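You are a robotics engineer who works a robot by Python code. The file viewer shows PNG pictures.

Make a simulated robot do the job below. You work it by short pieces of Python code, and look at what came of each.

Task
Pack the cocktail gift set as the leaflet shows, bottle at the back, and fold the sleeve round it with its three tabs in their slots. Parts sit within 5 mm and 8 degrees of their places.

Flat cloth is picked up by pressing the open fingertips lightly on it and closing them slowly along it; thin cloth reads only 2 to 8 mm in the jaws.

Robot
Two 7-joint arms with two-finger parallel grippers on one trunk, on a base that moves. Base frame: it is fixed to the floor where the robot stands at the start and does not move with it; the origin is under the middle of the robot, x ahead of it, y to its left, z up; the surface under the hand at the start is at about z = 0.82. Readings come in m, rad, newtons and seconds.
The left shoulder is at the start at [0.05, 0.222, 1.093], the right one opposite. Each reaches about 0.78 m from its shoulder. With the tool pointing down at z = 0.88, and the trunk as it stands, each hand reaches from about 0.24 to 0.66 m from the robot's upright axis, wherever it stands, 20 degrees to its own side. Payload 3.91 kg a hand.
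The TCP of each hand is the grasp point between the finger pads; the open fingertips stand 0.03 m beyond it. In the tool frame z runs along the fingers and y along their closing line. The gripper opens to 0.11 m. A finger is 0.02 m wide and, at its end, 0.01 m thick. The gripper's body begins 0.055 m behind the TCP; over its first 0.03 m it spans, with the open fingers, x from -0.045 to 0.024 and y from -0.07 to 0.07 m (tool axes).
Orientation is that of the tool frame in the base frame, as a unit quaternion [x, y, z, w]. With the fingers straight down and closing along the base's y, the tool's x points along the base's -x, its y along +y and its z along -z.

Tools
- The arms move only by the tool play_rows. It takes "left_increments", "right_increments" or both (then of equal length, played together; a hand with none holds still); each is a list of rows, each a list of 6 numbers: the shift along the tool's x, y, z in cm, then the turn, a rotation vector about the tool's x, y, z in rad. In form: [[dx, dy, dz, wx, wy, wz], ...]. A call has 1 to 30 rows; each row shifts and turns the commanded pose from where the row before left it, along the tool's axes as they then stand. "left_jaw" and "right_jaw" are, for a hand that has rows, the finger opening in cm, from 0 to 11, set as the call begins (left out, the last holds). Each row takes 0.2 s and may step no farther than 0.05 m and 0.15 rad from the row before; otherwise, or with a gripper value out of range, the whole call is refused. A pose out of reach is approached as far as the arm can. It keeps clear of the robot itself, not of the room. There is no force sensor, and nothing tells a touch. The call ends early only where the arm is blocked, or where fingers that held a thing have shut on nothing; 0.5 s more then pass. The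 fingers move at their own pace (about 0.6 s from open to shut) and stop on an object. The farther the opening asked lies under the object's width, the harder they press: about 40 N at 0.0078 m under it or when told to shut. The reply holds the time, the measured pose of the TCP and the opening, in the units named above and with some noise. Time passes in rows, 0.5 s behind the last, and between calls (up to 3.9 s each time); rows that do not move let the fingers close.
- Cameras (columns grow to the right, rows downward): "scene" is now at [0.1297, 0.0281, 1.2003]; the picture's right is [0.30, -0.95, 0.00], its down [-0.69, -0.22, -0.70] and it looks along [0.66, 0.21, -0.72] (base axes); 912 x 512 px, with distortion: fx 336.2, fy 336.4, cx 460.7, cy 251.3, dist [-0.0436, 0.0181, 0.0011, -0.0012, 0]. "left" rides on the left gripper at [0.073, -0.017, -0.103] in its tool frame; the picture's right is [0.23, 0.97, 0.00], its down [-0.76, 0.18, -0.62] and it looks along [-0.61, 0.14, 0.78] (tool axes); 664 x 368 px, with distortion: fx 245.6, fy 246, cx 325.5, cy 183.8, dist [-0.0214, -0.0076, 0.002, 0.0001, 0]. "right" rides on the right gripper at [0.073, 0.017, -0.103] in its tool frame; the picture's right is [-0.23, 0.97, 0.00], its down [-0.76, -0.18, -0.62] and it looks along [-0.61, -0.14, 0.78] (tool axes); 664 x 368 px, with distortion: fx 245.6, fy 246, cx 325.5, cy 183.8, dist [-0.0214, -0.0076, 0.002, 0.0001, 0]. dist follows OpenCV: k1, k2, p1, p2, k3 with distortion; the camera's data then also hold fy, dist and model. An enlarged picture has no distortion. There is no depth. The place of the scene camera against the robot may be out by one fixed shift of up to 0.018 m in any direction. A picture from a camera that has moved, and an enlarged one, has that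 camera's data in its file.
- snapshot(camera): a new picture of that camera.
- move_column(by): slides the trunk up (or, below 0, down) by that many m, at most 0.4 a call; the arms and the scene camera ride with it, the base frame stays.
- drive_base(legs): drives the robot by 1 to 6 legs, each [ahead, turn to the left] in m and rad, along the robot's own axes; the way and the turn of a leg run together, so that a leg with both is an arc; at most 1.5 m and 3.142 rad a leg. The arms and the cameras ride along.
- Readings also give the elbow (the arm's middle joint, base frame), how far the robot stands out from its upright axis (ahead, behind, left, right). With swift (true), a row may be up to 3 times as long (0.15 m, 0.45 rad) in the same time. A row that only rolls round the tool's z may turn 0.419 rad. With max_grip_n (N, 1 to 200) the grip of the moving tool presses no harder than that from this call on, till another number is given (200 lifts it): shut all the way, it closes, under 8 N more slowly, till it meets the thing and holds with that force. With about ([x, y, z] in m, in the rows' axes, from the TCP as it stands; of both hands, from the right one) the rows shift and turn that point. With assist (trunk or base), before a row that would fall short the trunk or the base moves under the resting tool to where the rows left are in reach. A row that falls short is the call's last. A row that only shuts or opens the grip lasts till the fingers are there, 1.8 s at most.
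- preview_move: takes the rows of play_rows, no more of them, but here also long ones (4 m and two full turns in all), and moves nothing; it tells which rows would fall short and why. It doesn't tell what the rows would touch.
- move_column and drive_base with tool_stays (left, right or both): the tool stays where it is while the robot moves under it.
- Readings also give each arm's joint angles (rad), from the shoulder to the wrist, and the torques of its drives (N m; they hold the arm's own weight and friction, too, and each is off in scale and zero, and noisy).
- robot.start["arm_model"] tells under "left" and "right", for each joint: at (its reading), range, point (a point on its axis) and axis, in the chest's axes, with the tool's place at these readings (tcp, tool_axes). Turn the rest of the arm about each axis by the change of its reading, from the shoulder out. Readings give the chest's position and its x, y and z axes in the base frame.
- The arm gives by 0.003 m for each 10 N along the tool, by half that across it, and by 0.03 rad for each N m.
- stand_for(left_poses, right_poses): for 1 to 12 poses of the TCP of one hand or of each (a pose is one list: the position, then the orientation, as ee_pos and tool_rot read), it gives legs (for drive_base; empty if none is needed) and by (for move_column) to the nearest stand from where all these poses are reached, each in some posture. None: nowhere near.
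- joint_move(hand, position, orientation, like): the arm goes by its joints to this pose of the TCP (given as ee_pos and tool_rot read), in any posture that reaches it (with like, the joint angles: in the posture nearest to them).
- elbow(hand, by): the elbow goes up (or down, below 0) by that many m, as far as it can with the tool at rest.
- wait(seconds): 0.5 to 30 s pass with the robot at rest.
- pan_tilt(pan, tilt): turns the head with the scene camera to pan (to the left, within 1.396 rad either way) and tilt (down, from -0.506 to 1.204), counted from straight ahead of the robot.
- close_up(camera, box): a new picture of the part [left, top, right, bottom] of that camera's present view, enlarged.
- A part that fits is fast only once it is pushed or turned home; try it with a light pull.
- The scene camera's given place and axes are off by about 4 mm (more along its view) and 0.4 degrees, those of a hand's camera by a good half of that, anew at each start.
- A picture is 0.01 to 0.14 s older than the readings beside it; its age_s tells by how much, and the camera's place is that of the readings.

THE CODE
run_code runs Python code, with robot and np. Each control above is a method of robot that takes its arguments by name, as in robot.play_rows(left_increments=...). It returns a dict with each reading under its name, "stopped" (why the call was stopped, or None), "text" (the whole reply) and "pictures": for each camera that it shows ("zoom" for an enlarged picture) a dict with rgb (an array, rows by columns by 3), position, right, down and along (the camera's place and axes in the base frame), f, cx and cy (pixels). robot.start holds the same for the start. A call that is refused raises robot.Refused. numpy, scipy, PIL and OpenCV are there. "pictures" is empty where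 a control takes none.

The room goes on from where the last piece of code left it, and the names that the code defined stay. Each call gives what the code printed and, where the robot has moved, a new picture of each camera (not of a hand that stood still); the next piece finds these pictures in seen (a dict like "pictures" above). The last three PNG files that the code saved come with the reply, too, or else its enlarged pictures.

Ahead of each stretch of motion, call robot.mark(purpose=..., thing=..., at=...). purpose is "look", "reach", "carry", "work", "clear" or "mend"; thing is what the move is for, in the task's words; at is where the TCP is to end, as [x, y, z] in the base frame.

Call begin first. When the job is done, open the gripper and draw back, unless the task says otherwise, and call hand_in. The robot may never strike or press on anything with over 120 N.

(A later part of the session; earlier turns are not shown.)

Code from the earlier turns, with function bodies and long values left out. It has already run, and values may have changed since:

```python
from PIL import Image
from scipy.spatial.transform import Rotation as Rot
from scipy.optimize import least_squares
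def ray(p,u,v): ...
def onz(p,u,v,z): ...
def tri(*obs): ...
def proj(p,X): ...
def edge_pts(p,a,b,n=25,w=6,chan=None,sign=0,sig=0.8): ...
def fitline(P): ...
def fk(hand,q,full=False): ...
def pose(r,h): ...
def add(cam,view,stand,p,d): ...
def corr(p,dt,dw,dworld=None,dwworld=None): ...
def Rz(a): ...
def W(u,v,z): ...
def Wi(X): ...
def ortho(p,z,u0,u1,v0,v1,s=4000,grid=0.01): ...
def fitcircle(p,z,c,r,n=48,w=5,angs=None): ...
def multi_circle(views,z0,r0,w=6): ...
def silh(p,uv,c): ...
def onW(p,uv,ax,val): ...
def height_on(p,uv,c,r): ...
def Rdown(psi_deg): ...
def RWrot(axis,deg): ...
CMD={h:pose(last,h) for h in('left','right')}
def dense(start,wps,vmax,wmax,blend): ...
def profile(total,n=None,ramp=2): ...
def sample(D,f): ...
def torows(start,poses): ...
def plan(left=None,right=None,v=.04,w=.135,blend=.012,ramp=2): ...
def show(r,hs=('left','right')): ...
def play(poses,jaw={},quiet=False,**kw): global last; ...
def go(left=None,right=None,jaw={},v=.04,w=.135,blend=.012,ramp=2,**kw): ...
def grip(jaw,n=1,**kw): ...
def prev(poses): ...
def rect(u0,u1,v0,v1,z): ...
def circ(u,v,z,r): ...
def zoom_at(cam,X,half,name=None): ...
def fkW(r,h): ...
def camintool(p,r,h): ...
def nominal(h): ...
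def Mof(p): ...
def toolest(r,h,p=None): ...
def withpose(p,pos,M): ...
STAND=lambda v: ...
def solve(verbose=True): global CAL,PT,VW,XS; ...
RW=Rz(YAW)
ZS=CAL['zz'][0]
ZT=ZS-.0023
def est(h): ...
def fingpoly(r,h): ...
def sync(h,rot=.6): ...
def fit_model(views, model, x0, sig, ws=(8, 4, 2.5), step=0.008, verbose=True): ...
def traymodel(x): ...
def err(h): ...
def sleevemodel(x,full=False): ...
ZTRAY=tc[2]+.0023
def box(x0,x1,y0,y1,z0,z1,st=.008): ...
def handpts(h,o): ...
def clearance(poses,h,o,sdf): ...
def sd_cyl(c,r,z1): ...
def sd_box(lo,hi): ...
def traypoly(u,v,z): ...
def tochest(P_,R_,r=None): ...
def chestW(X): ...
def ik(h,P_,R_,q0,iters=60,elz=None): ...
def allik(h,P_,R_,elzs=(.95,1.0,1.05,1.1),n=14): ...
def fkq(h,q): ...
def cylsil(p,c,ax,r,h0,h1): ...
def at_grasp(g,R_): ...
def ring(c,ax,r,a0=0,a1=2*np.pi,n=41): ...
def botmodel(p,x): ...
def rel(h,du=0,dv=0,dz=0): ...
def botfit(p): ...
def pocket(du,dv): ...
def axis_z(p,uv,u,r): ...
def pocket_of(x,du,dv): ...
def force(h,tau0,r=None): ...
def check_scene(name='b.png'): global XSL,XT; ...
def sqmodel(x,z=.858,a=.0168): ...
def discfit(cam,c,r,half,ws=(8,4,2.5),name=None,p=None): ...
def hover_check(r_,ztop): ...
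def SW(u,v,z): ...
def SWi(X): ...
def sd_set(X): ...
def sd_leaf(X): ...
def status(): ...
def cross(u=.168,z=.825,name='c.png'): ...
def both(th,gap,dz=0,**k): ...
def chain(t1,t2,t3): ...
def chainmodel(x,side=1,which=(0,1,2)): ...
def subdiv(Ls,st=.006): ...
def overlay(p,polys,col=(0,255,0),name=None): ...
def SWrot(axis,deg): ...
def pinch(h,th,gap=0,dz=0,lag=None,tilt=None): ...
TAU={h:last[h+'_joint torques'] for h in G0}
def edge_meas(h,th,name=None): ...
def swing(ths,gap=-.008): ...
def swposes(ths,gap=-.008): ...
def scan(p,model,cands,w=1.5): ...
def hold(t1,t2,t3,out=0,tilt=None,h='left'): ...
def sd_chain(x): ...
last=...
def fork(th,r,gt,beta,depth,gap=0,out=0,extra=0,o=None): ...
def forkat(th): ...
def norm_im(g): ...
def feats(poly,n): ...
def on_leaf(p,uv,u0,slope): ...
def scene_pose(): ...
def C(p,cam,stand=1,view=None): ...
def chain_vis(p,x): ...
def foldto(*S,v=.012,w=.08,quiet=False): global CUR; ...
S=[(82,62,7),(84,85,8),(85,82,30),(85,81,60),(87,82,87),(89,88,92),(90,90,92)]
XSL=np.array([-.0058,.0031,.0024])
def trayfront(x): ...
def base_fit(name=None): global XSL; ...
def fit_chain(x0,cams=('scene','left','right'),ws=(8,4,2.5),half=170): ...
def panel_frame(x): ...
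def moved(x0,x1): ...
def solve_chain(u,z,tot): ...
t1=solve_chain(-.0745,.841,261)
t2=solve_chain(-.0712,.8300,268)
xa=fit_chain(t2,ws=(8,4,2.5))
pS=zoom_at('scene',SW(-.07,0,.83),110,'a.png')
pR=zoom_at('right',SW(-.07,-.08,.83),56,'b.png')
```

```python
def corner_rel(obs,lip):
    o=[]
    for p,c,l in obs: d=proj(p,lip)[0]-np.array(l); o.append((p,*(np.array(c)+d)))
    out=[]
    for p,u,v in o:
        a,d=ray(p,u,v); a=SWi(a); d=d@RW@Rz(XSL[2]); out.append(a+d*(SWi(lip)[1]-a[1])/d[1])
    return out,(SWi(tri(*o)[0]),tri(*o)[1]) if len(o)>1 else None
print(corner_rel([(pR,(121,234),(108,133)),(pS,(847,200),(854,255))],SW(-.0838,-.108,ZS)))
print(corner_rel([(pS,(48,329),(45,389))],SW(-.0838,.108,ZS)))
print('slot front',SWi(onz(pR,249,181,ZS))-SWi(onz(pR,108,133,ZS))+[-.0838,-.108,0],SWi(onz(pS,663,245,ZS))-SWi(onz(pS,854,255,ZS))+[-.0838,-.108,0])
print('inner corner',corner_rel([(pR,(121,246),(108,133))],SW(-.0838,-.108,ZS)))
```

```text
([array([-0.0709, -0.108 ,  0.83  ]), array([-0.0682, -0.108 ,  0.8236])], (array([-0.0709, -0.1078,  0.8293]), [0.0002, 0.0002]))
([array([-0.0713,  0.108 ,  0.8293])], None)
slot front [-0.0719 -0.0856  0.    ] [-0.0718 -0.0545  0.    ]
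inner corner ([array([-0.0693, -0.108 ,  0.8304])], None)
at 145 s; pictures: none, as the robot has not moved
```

```python
TAU['left']=last['left_joint torques']
robot.mark(purpose="work",thing="sleeve's three tabs into their slots",at=rel('left',0,0,-.0075)[0].tolist())
go(left=[rel('left',.0002,0,-.0075)],v=.003)
print(force('left',TAU['left']))
base_fit(); xa=fit_chain([90,90.5,89.5],ws=(8,4,2.5))
pS=zoom_at('scene',SW(-.07,0,.83),110,'a.png'); pR=zoom_at('right',SW(-.07,-.08,.83),56,'b.png')
```

```text
5 rows
left W [-0.0763  0.1246  0.8725] err mm [ 1.4  0.1 -1. ] rot err deg [ 0.13  0.01 -0.12] open 0.0012 
   q [0.789, 1.389, -1.353, 1.878, -0.211, 0.984, -2.065] tau [4.59, 4.43, 4.53, 0.89, 0.6, 0.22, -0.09] elbow [-0.3007  0.433   1.0474]
t 146.4 chest [0.1107, 0.3007, 1.0939] stopped None
[ 0.5049  0.0085 -1.7434]
fit [-0.0059  0.0032  0.0019] n 123 inl 122
fit [89.0461 91.2274 89.5473] n 177 inl 145
grip along 0.01689438268111971 normal -0.0012567012331322475 tip [-0.0704  0.092   0.8684] hand angle 271.91795243950196 sum 269.82085442838746 edge [-0.0693  0.8233]
at 146 s; pictures: scene, left, c.png, a.png, b.png
```

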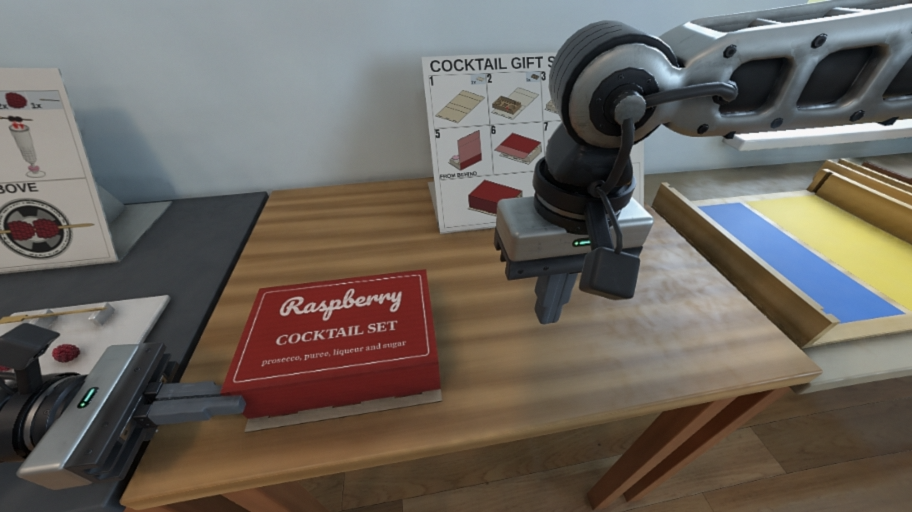

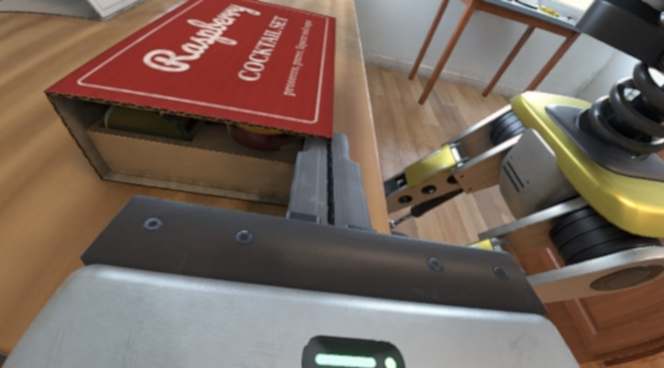

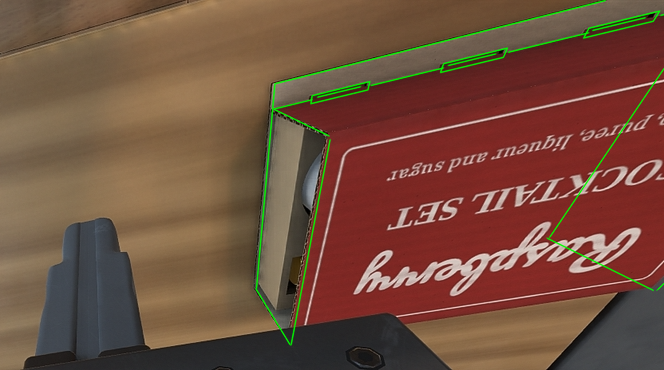

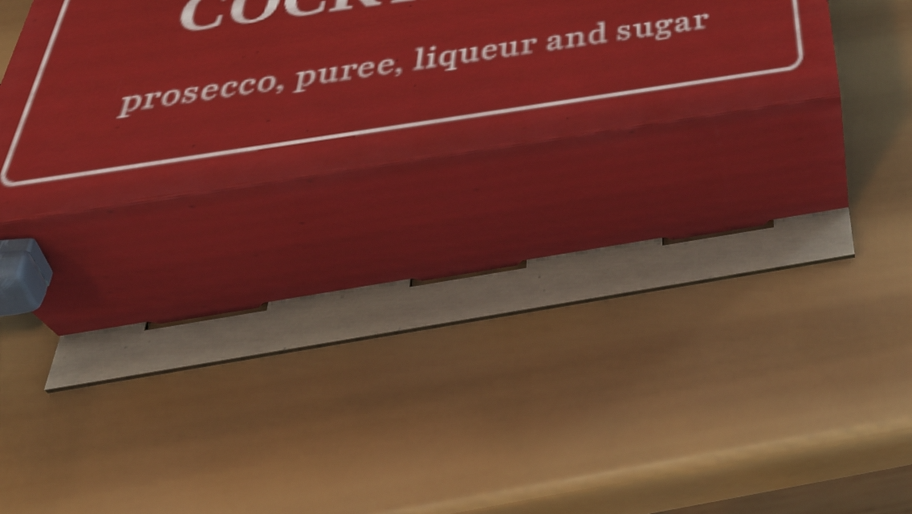

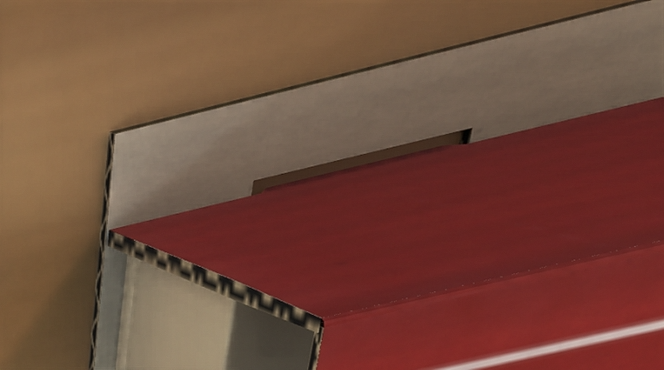

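```python
ZL=.8862
robot.mark(purpose="work",thing="sleeve's three tabs (press home)",at=SW(-.067,-.005,ZL+.03).tolist())
Rr=Rdown(180)
pl=plan(right=[(SW(-.067,-.012,.95),Rr),(SW(-.067,-.005,ZL+.036),Rr)],blend=.008,v=.03)
r=prev(pl); assert r['text'].startswith('every')
play(pl); TAU['right']=last['right_joint torques']; t=SWi(est('right')[0]); print(t)
go(right=[rel('right',-.0675-t[0],0,ZL+.03-t[2]-.007)],v=.004)
print(force('right',TAU['right']),SWi(est('right')[0]),SWi(est('left')[0]))
base_fit()
pS=zoom_at('scene',SW(-.07,0,.83),110,'a.png'); pR=zoom_at('right',SW(-.07,0,.83),150,'b.png'); pL=zoom_at('left',SW(0,.108,.85),170,'c.png')
```

```text
every row is in reach
10 rows
right W [-0.0726 -0.0015  0.9207] err mm [ 0.3  0.3 -1.5] rot err deg [-0.11 -0.23  0.14] open 0.0 
   q [1.855, -0.01, -1.778, 1.686, -1.309, 1.34, -1.522] tau [10.62, 1.32, 4.87, -2.28, -0.07, -0.34, 0.08] elbow [-0.0814 -0.2853  1.1708]
t 148.8 chest [0.1099, 0.3014, 1.0919] stopped None
[-0.0676 -0.005   0.9203]
5 rows
right W [-0.0737 -0.0011  0.9147] err mm [-0.9  0.8  3.6] rot err deg [ 0.01 -0.34  0.26] open 0.0 
   q [1.847, -0.01, -1.784, 1.686, -1.319, 1.333, -1.52] tau [6.83, 0.33, -0.24, -1.99, -0.66, -0.67, 0.02] elbow [-0.0774 -0.2824  1.17  ]
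t 149.9 chest [0.1104, 0.3009, 1.0923] stopped None
[  2.8321   1.597  -17.2642] [-0.0677 -0.0042  0.9157] [-0.0709  0.1216  0.874 ]
fit [-0.0059  0.0032  0.0023] n 122 inl 119
at 150 s; pictures: scene, right, a.png, b.png, c.png
```

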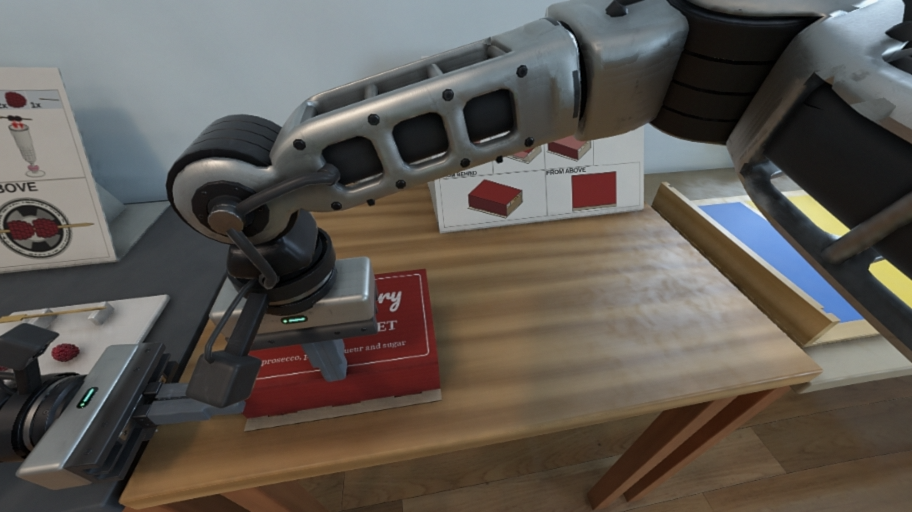

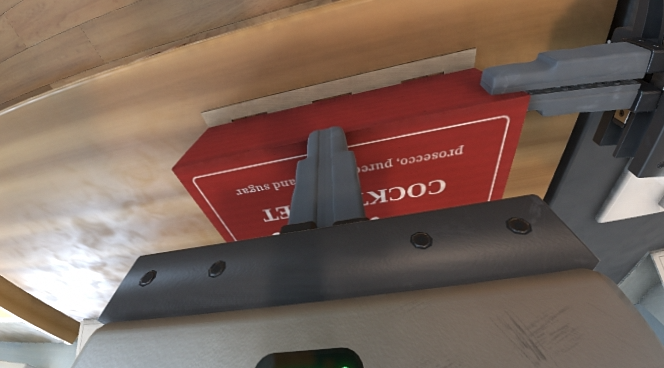

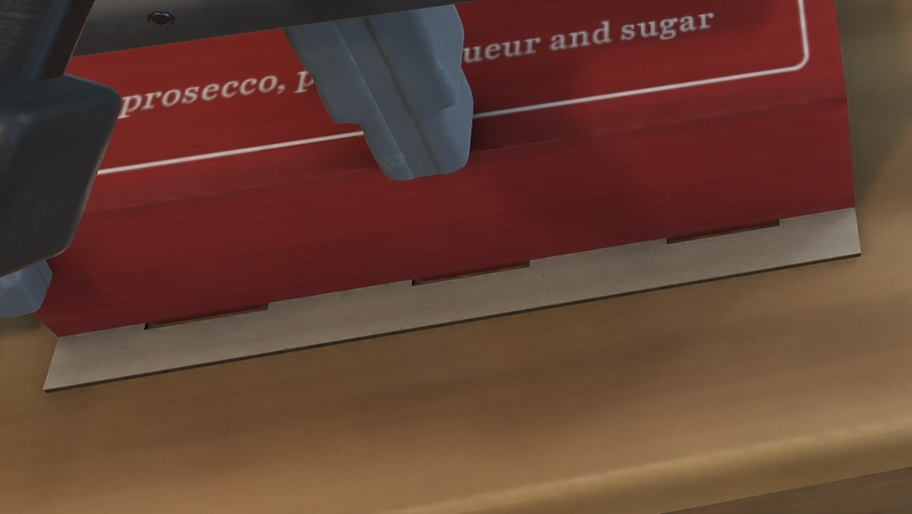

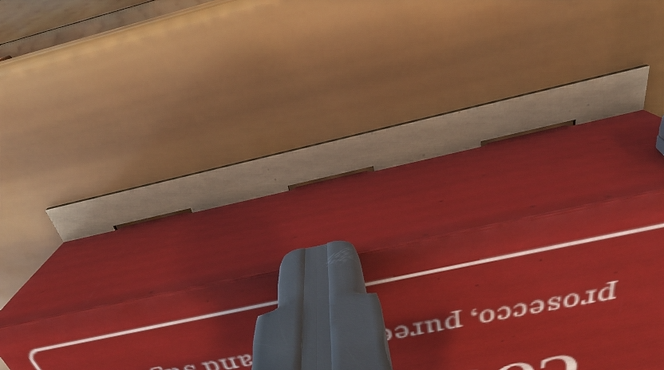

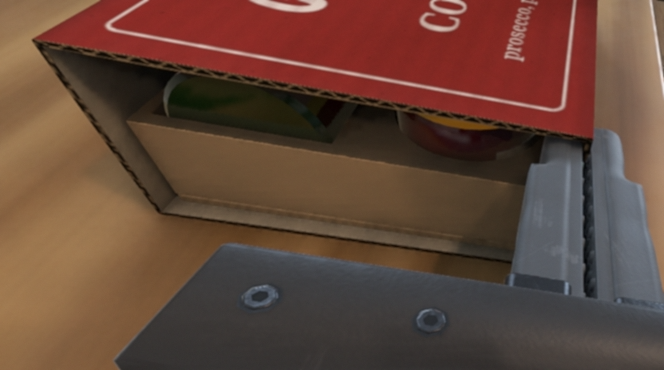

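```python
robot.mark(purpose="work",thing="sleeve's tabs (light pull to check)",at=rel('left',0,0,.004)[0].tolist())
go(right=[rel('right',0,0,.012)],v=.008,quiet=True)
go(left=[rel('left',0,0,.004)],v=.003)
print(force('left',TAU['left']),SWi(est('left')[0]))
pS=zoom_at('scene',SW(-.07,0,.83),110,'a.png'); pS2=zoom_at('scene',SW(-.07,.085,.825),40,'b.png'); pL=zoom_at('left',SW(0,.108,.85),170,'c.png')
print(proj(pS,[SW(-.0838,.108,ZS),SW(-.0838,-.108,ZS)]))
```

```text
4 rows
left W [-0.0778  0.126   0.8779] err mm [-0.   1.5  0.4] rot err deg [0.18 0.05 0.06] open 0.0012 
   q [0.794, 1.4, -1.347, 1.892, -0.211, 0.983, -2.051] tau [5.32, 4.79, 5.43, 2.04, 0.73, 0.39, -0.12] elbow [-0.3041  0.4323  1.0478]
t 152.1 chest [0.1108, 0.2999, 1.0923] stopped None
[ 0.1895 -0.6845 -0.5984] [-0.0713  0.1217  0.8779]
[[ 38.1561 390.2351]
 [857.2895 252.6716]]
at 152 s; pictures: scene, right, left, a.png, b.png, c.png
```

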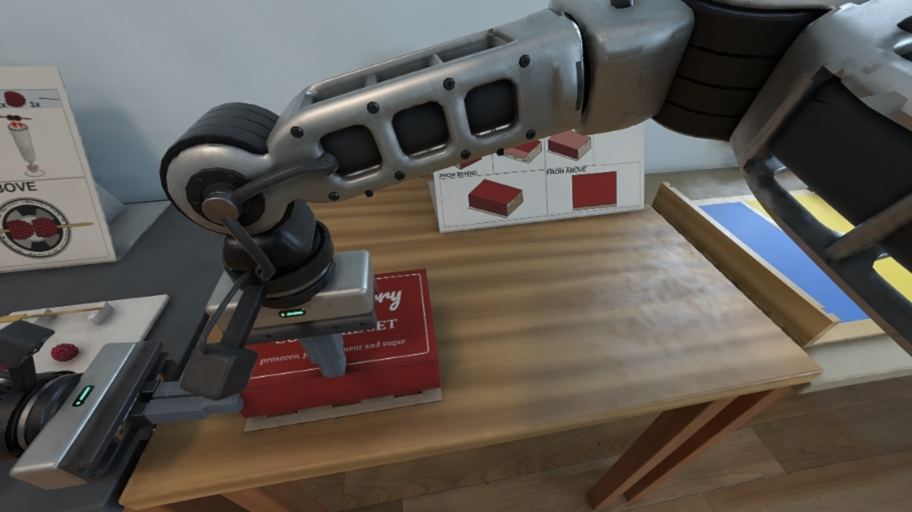

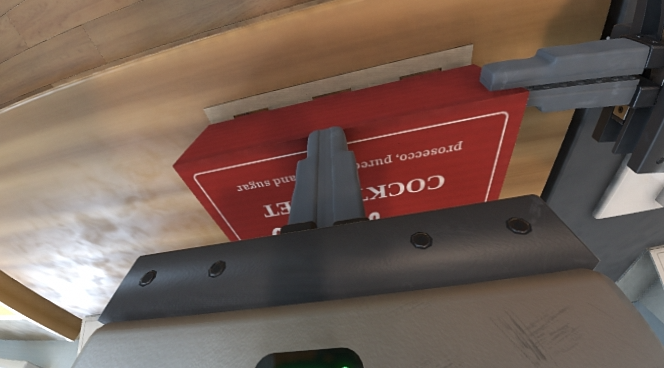

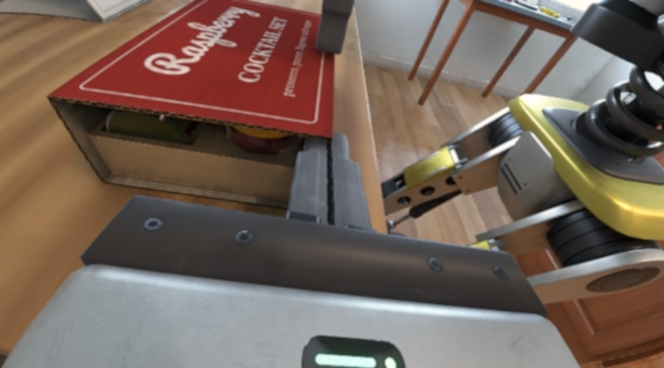

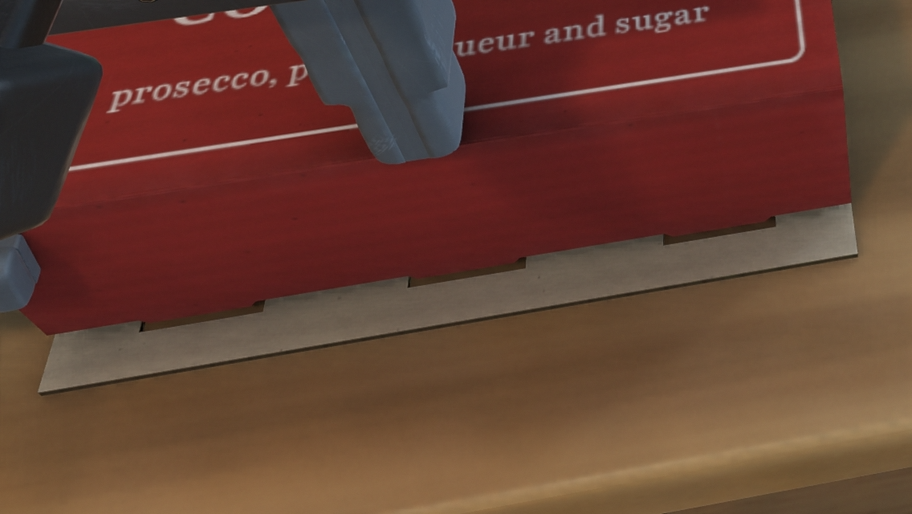

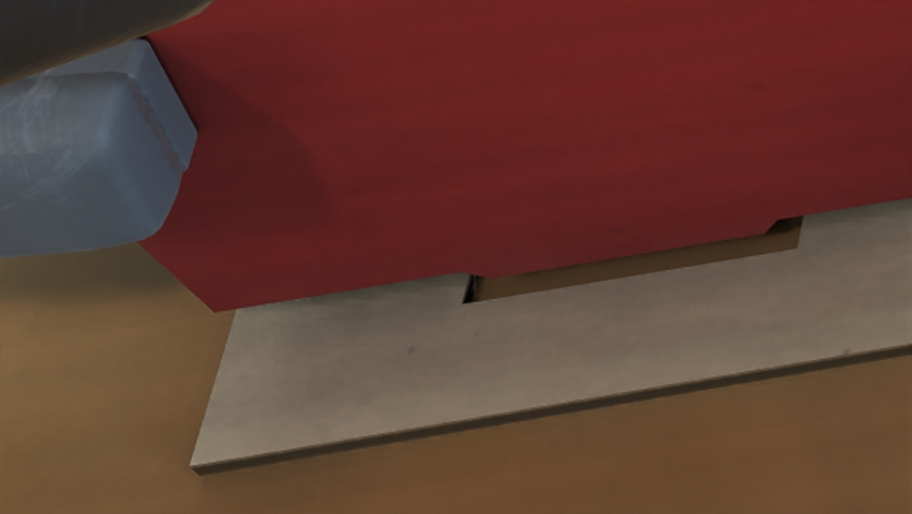

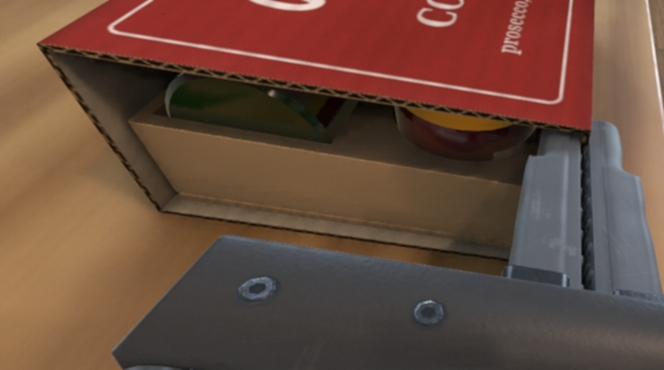

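```python
robot.mark(purpose="work",thing="sleeve's three tabs (press home)",at=rel('left',0,0,-.0045)[0].tolist())
go(left=[rel('left',0,0,-.0045)],v=.003)
pS2=zoom_at('scene',SW(-.07,.085,.825),40,'b.png')
tl=SWi(est('left')[0]); print(tl); assert tl[2]<.8752
t=SWi(est('right')[0])
go(right=[rel('right',0,0,.9157-t[2]-.009)],left=[rel('left',-.0008,0,0)],v=.005)
print(force('right',TAU['right']),SWi(est('right')[0]),SWi(est('left')[0]))
base_fit()
pS=zoom_at('scene',SW(-.07,0,.83),110,'a.png'); pS2=zoom_at('scene',SW(-.07,.085,.825),40,'c.png')
```

```text
4 rows
left W [-0.0783  0.1241  0.8746] err mm [-0.6 -0.4  1.6] rot err deg [ 0.19 -0.07  0.16] open 0.0012 
   q [0.787, 1.395, -1.349, 1.883, -0.211, 0.981, -2.065] tau [4.28, 4.53, 4.87, 1.4, 0.56, 0.18, -0.02] elbow [-0.3045  0.4327  1.042 ]
t 153.2 chest [0.1108, 0.2999, 1.0922] stopped None
[-0.0714  0.1216  0.8741]
6 rows
left W [-0.0785  0.1241  0.8743] err mm [ 0.  -0.4  1.3] rot err deg [ 0.13 -0.24  0.09] open 0.0012 
   q [0.784, 1.393, -1.349, 1.88, -0.209, 0.983, -2.07] tau [4.67, 4.45, 4.83, 1.45, 0.72, 0.73, -0.04] elbow [-0.3012  0.4305  1.0424]
right W [-0.0716 -0.0016  0.9165] err mm [1.2 0.3 9.2] rot err deg [ 0.13 -0.45  0.14] open 0.0 
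   q [1.843, -0.009, -1.782, 1.684, -1.326, 1.335, -1.52] tau [4.4, -0.77, -2.3, -0.68, -0.37, -0.93, 0.1] elbow [-0.079  -0.2822  1.1674]
t 154.5 chest [0.1102, 0.3006, 1.0917] stopped None
[  1.5292   2.7075 -25.4835] [-0.0661 -0.0043  0.9162] [-0.0717  0.1216  0.8735]
fit [-0.0061  0.0033  0.0044] n 122 inl 100
at 155 s; pictures: scene, right, left, b.png, a.png, c.png
```

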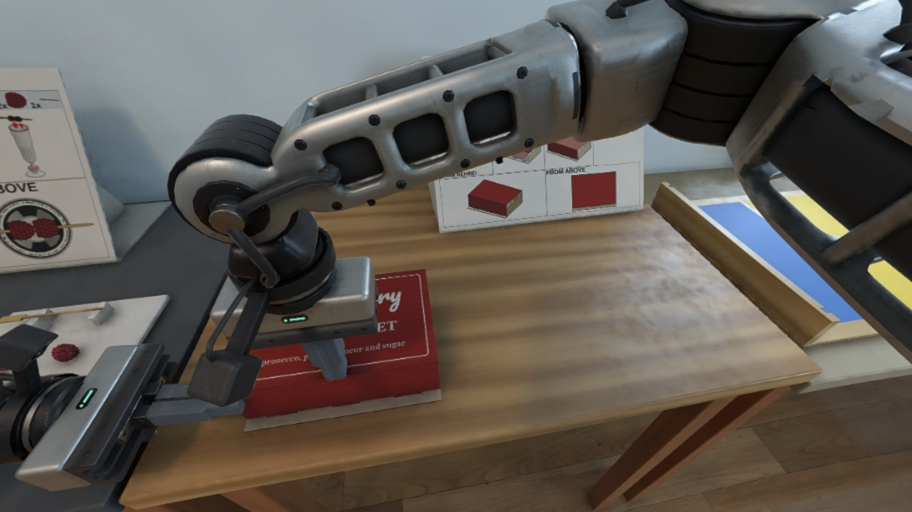

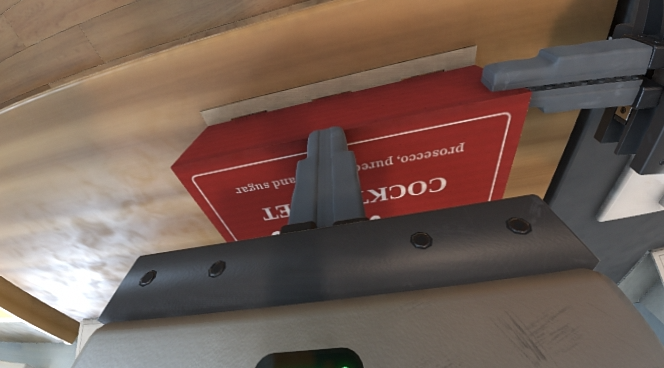

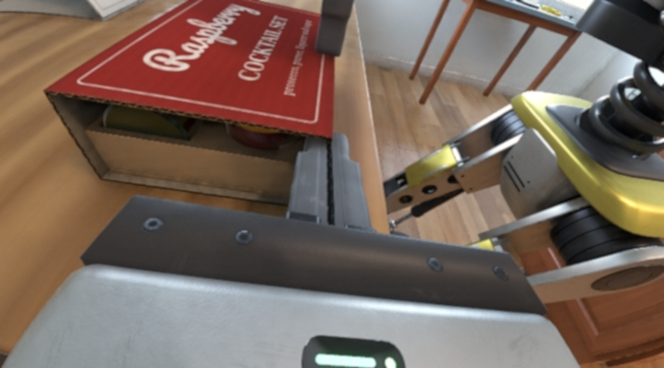

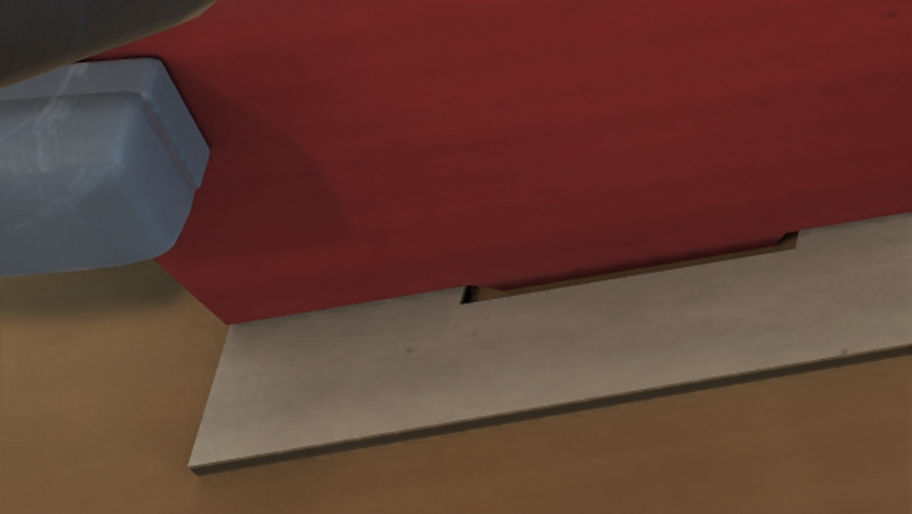

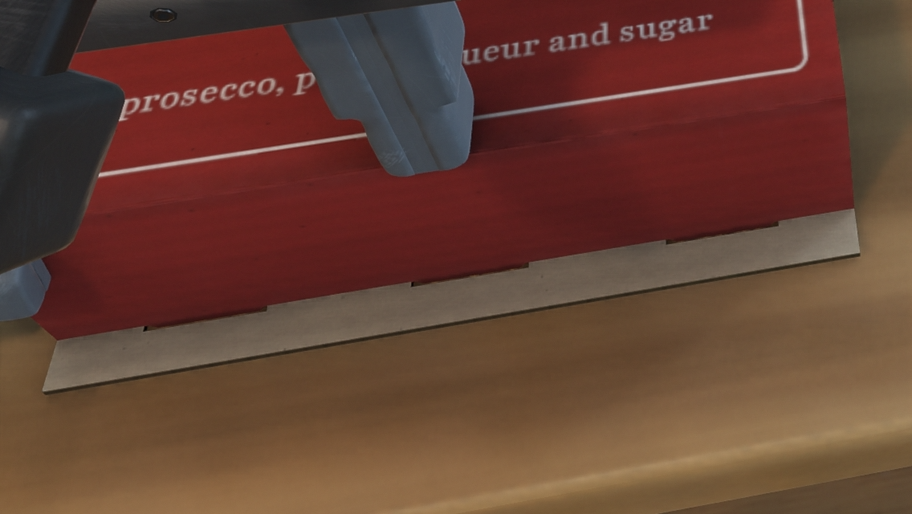

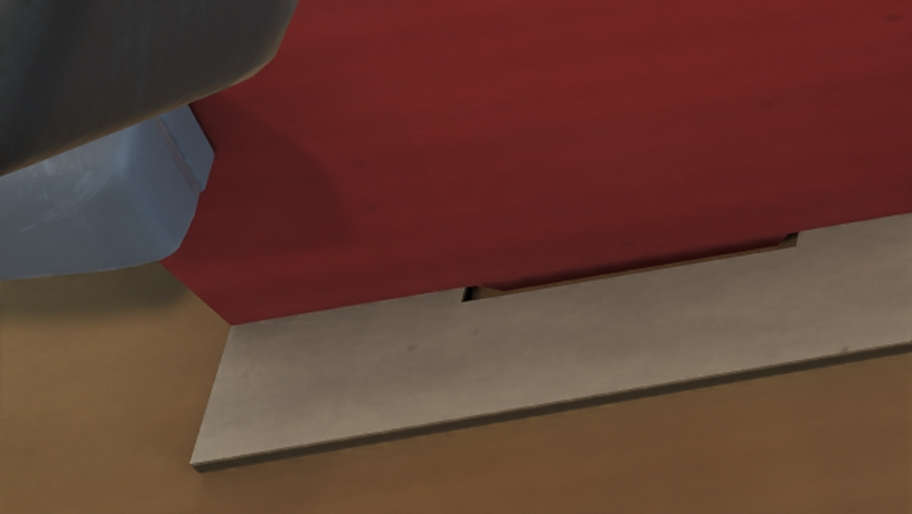

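```python
robot.mark(purpose="clear",thing="sleeve",at=rel('right',0,0,.01)[0].tolist())
grip({'left':1.3})
go(right=[rel('right',0,0,.0075)],v=.003)
print(force('right',TAU['right']),SWi(est('right')[0]))
pS2=zoom_at('scene',SW(-.07,.085,.825),40,'b.png')
pS=zoom_at('scene',SW(-.07,0,.83),110,'a.png'); pL=zoom_at('left',SW(0,.108,.85),170,'c.png')
```

```text
1 rows
left W [-0.0773  0.1257  0.8744] err mm [1.2 1.2 1.4] rot err deg [ 0.13 -0.24  0.09] open 0.0133 
   q [0.785, 1.395, -1.347, 1.878, -0.211, 0.986, -2.066] tau [5.33, 4.01, 5.26, 1.23, 0.67, 0.46, -0.01] elbow [-0.2999  0.4306  1.046 ]
t 155.7 chest [0.1101, 0.3007, 1.0914] stopped None
5 rows
right W [-0.0715 -0.0015  0.9167] err mm [1.3 0.4 1.9] rot err deg [-0.11 -0.23  0.14] open 0.0 
   q [1.843, -0.009, -1.78, 1.684, -1.321, 1.339, -1.52] tau [9.72, 1.39, 3.13, -1.76, -0.03, -0.34, 0.07] elbow [-0.079  -0.2822  1.1674]
t 157.1 chest [0.1105, 0.3002, 1.0922] stopped None
[-0.103  -0.0955 -4.8705] [-0.0657 -0.0052  0.9163]
at 157 s; pictures: scene, left, b.png, a.png, c.png
```

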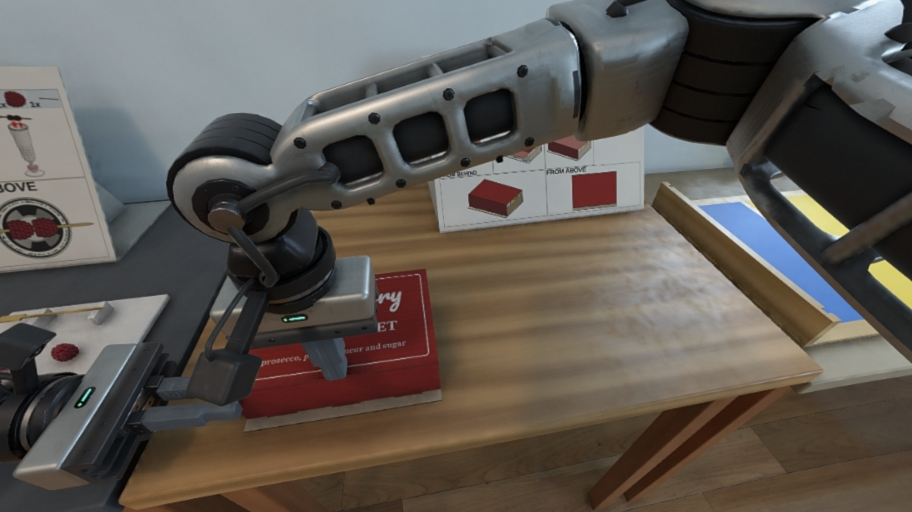

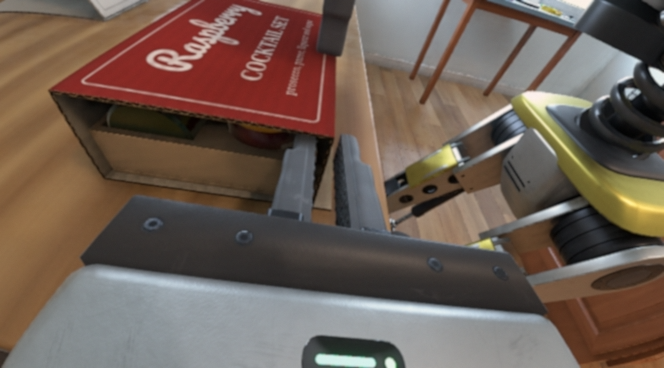

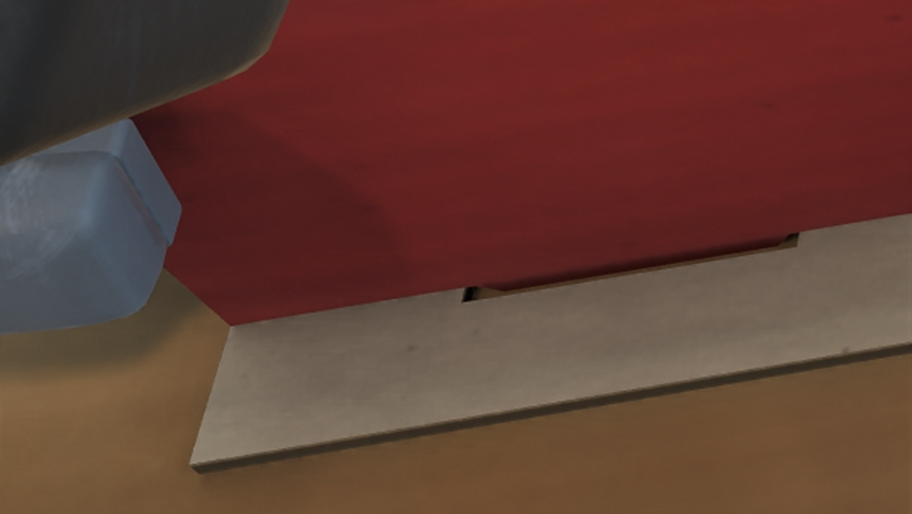

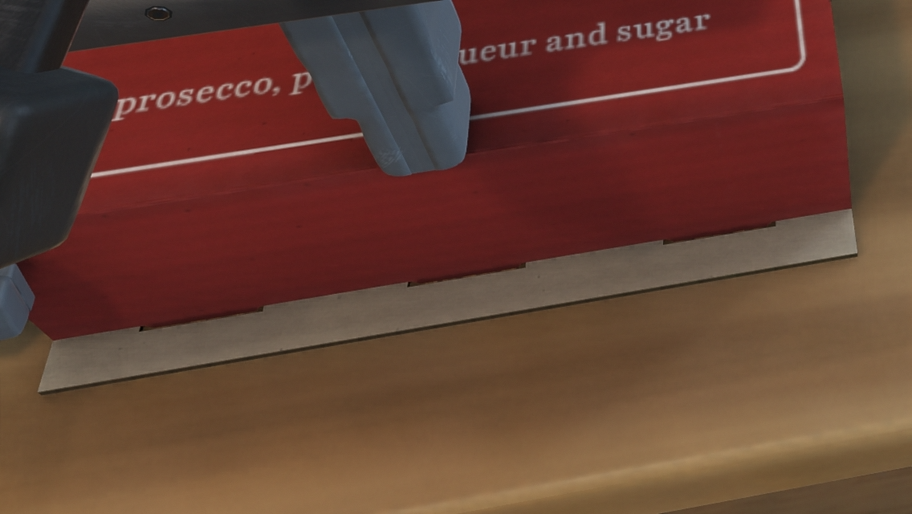

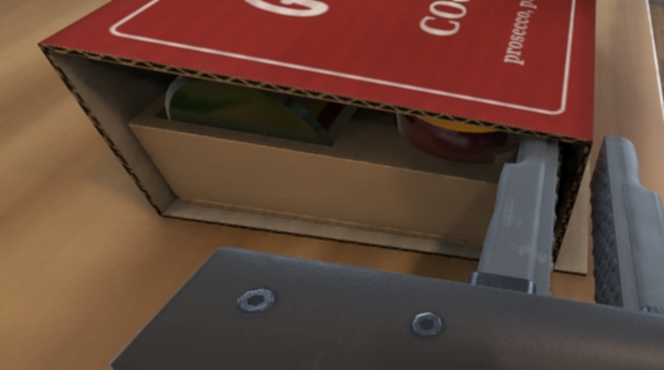

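```python
go(right=[rel('right',0,0,.0034)],v=.0015)
print(force('right',TAU['right']),SWi(est('right')[0]))
pS2=zoom_at('scene',SW(-.07,.085,.825),40,'b.png')
pS=zoom_at('scene',SW(-.07,0,.83),110,'a.png'); pL=zoom_at('left',SW(0,.108,.85),170,'c.png')
```

```text
5 rows
right W [-0.0726 -0.0015  0.9177] err mm [ 0.2  0.3 -0.5] rot err deg [-0.11 -0.23  0.14] open 0.0 
   q [1.845, -0.009, -1.777, 1.684, -1.319, 1.34, -1.522] tau [11.43, 1.53, 4.55, -1.86, 0.08, -0.16, 0.09] elbow [-0.0793 -0.282   1.1649]
t 158.3 chest [0.1107, 0.3002, 1.0923] stopped None
[-0.6302 -0.9178  0.7352] [-0.0664 -0.0047  0.9175]
at 158 s; pictures: scene, b.png, a.png, c.png
```

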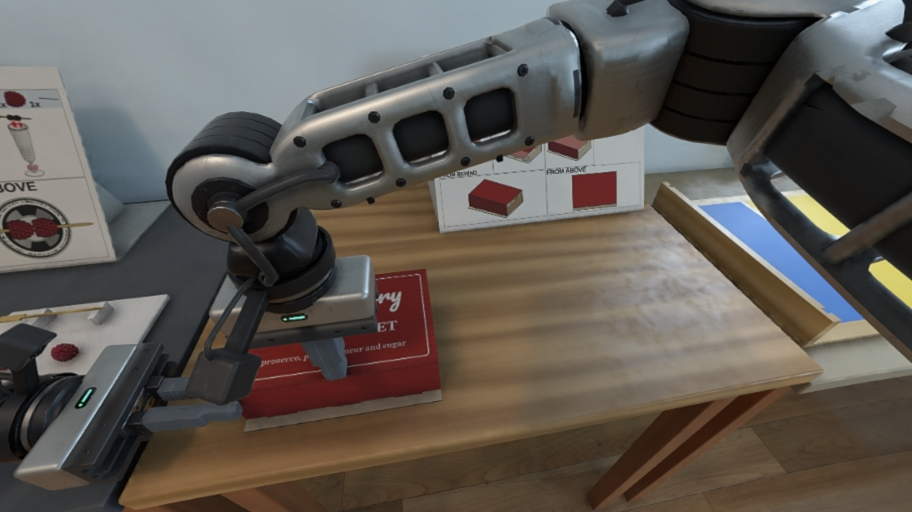

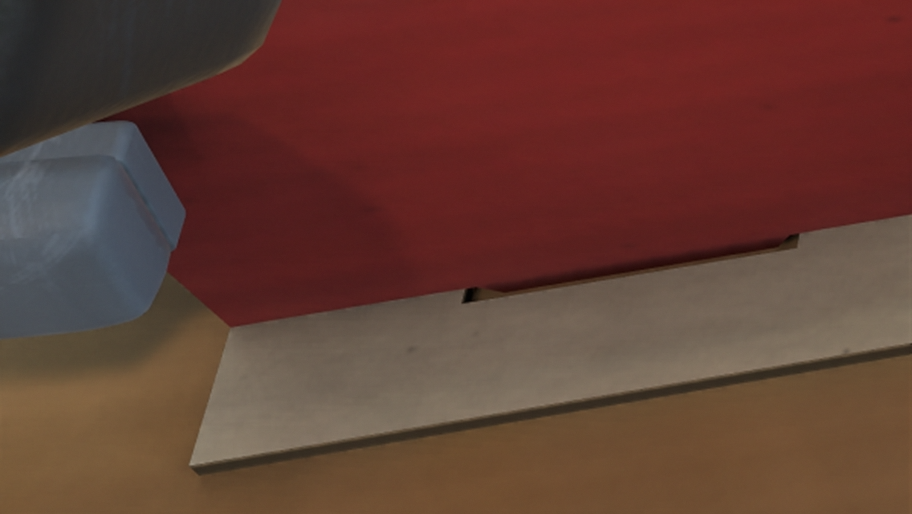

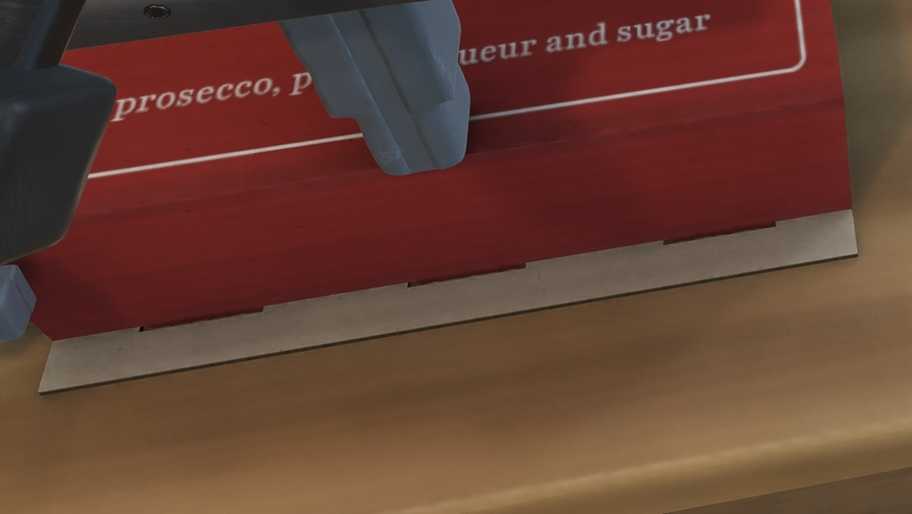

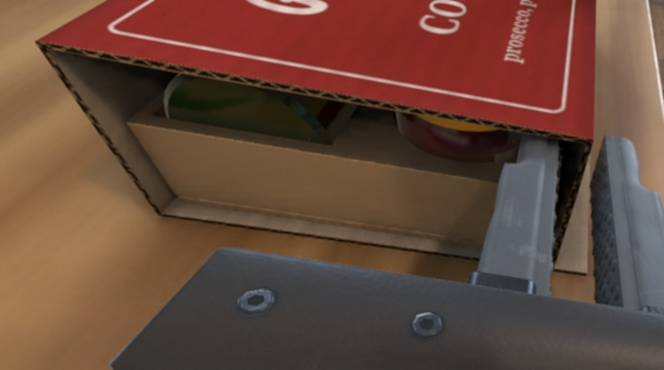

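```python
f=lambda uv:SWi(onz(pS2,*uv,ZS))-SWi(onz(pS2,190,465,ZS))+[-.0838,.108,0]
print('panel corner',f((230,327)),'edge at slot',f((467,288)),'slot front',f((462,303)),f((797,248)))
print('tab bottom',SWi(onz(pS2,640,267,ZT))-SWi(onz(pS2,190,465,ZS))+[-.0838,.108,0])
pR=zoom_at('right',SW(-.072,.07,.823),56,'a.png'); pR2=zoom_at('right',SW(-.072,-.06,.823),56,'b.png'); pL2=zoom_at('left',SW(-.068,.108,.83),56,'c.png')
HOLD0=dict(a=pS2,b=pL)
```

```text
panel corner [-0.0707  0.1081  0.    ] edge at slot [-0.0708  0.0859  0.    ] slot front [-0.0722  0.086   0.    ] [-0.0723  0.0541  0.    ]
tab bottom [-0.0704  0.0703 -0.0023]
at 158 s; pictures: a.png, b.png, c.png
```

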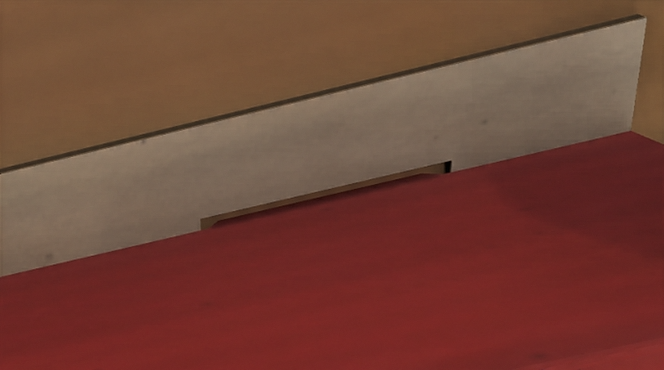

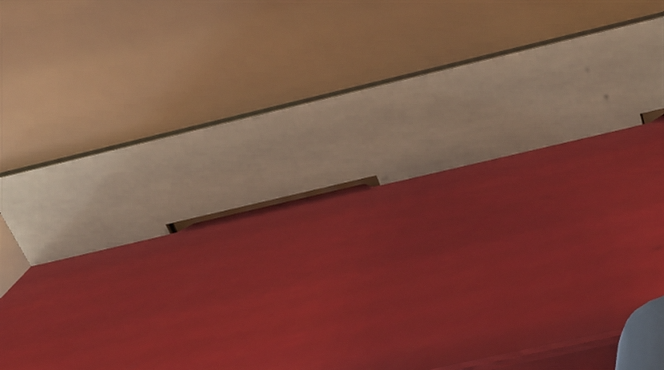

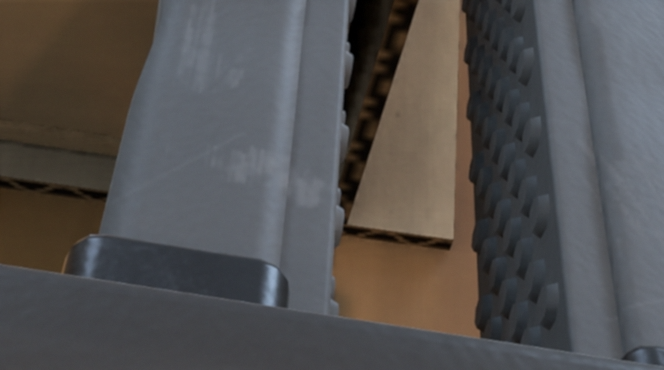

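```python
robot.mark(purpose="work",thing="sleeve's tabs (light pull to check)",at=rel('left',0,0,.003)[0].tolist())
go(right=[rel('right',0,0,.008)],left=[rel('left',.0006,0,0)],v=.005,jaw={'left':0},max_grip_n=25)
def gapview():
    a=zoom_at('scene',SW(-.072,.09,.824),30); b=zoom_at('left',SW(.0,.108,.83),110); return a,b
V0=gapview(); print(SWi(est('left')[0])); TAU['left']=last['left_joint torques']
go(left=[rel('left',0,0,.0025)],v=.002)
V1=gapview(); print(SWi(est('left')[0]),force('left',TAU['left']))
Image.fromarray(np.vstack([V0[0]['rgb'],V1[0]['rgb']])).save('a.png'); Image.fromarray(np.vstack([V0[1]['rgb'],V1[1]['rgb']])).save('b.png')
print([proj(v[0],SW(-.0838,.108,ZS)) for v in(V0,V1)])
```

```text
4 rows
left W [-0.0776  0.1262  0.8739] err mm [0.4 1.7 0.9] rot err deg [ 0.08 -0.17 -0.08] open 0.0016 
   q [0.785, 1.393, -1.347, 1.88, -0.211, 0.986, -2.066] tau [4.52, 3.86, 5.48, 2.77, 0.77, 0.31, -0.06] elbow [-0.3027  0.4296  1.0424]
right W [-0.0721 -0.0019  0.9254] err mm [ 0.6 -0.  -0.8] rot err deg [-0.11 -0.23  0.14] open 0.0 
   q [1.857, -0.005, -1.765, 1.681, -1.306, 1.356, -1.527] tau [10.83, 1.83, 4.4, -2.07, -0.01, -0.25, 0.03] elbow [-0.0795 -0.2806  1.1731]
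t 160.0 chest [0.1107, 0.3004, 1.0923] stopped None
[-0.0704  0.1226  0.8737]
3 rows
left W [-0.0761  0.1252  0.8757] err mm [1.8 0.7 0.2] rot err deg [0.01 0.1  0.12] open 0.0014 
   q [0.787, 1.396, -1.346, 1.881, -0.211, 0.986, -2.058] tau [5.66, 4.77, 5.83, 2.42, 0.85, 0.79, -0.11] elbow [-0.3062  0.4297  1.0437]
t 160.7 chest [0.111, 0.3002, 1.0923] stopped None
[-0.0698  0.1225  0.8752] [-1.7034  3.8176  2.1722]
[array([[162.2891, 480.1061]]), array([[177.2623, 481.1393]])]
at 161 s; pictures: scene, right, left, a.png, b.png
```

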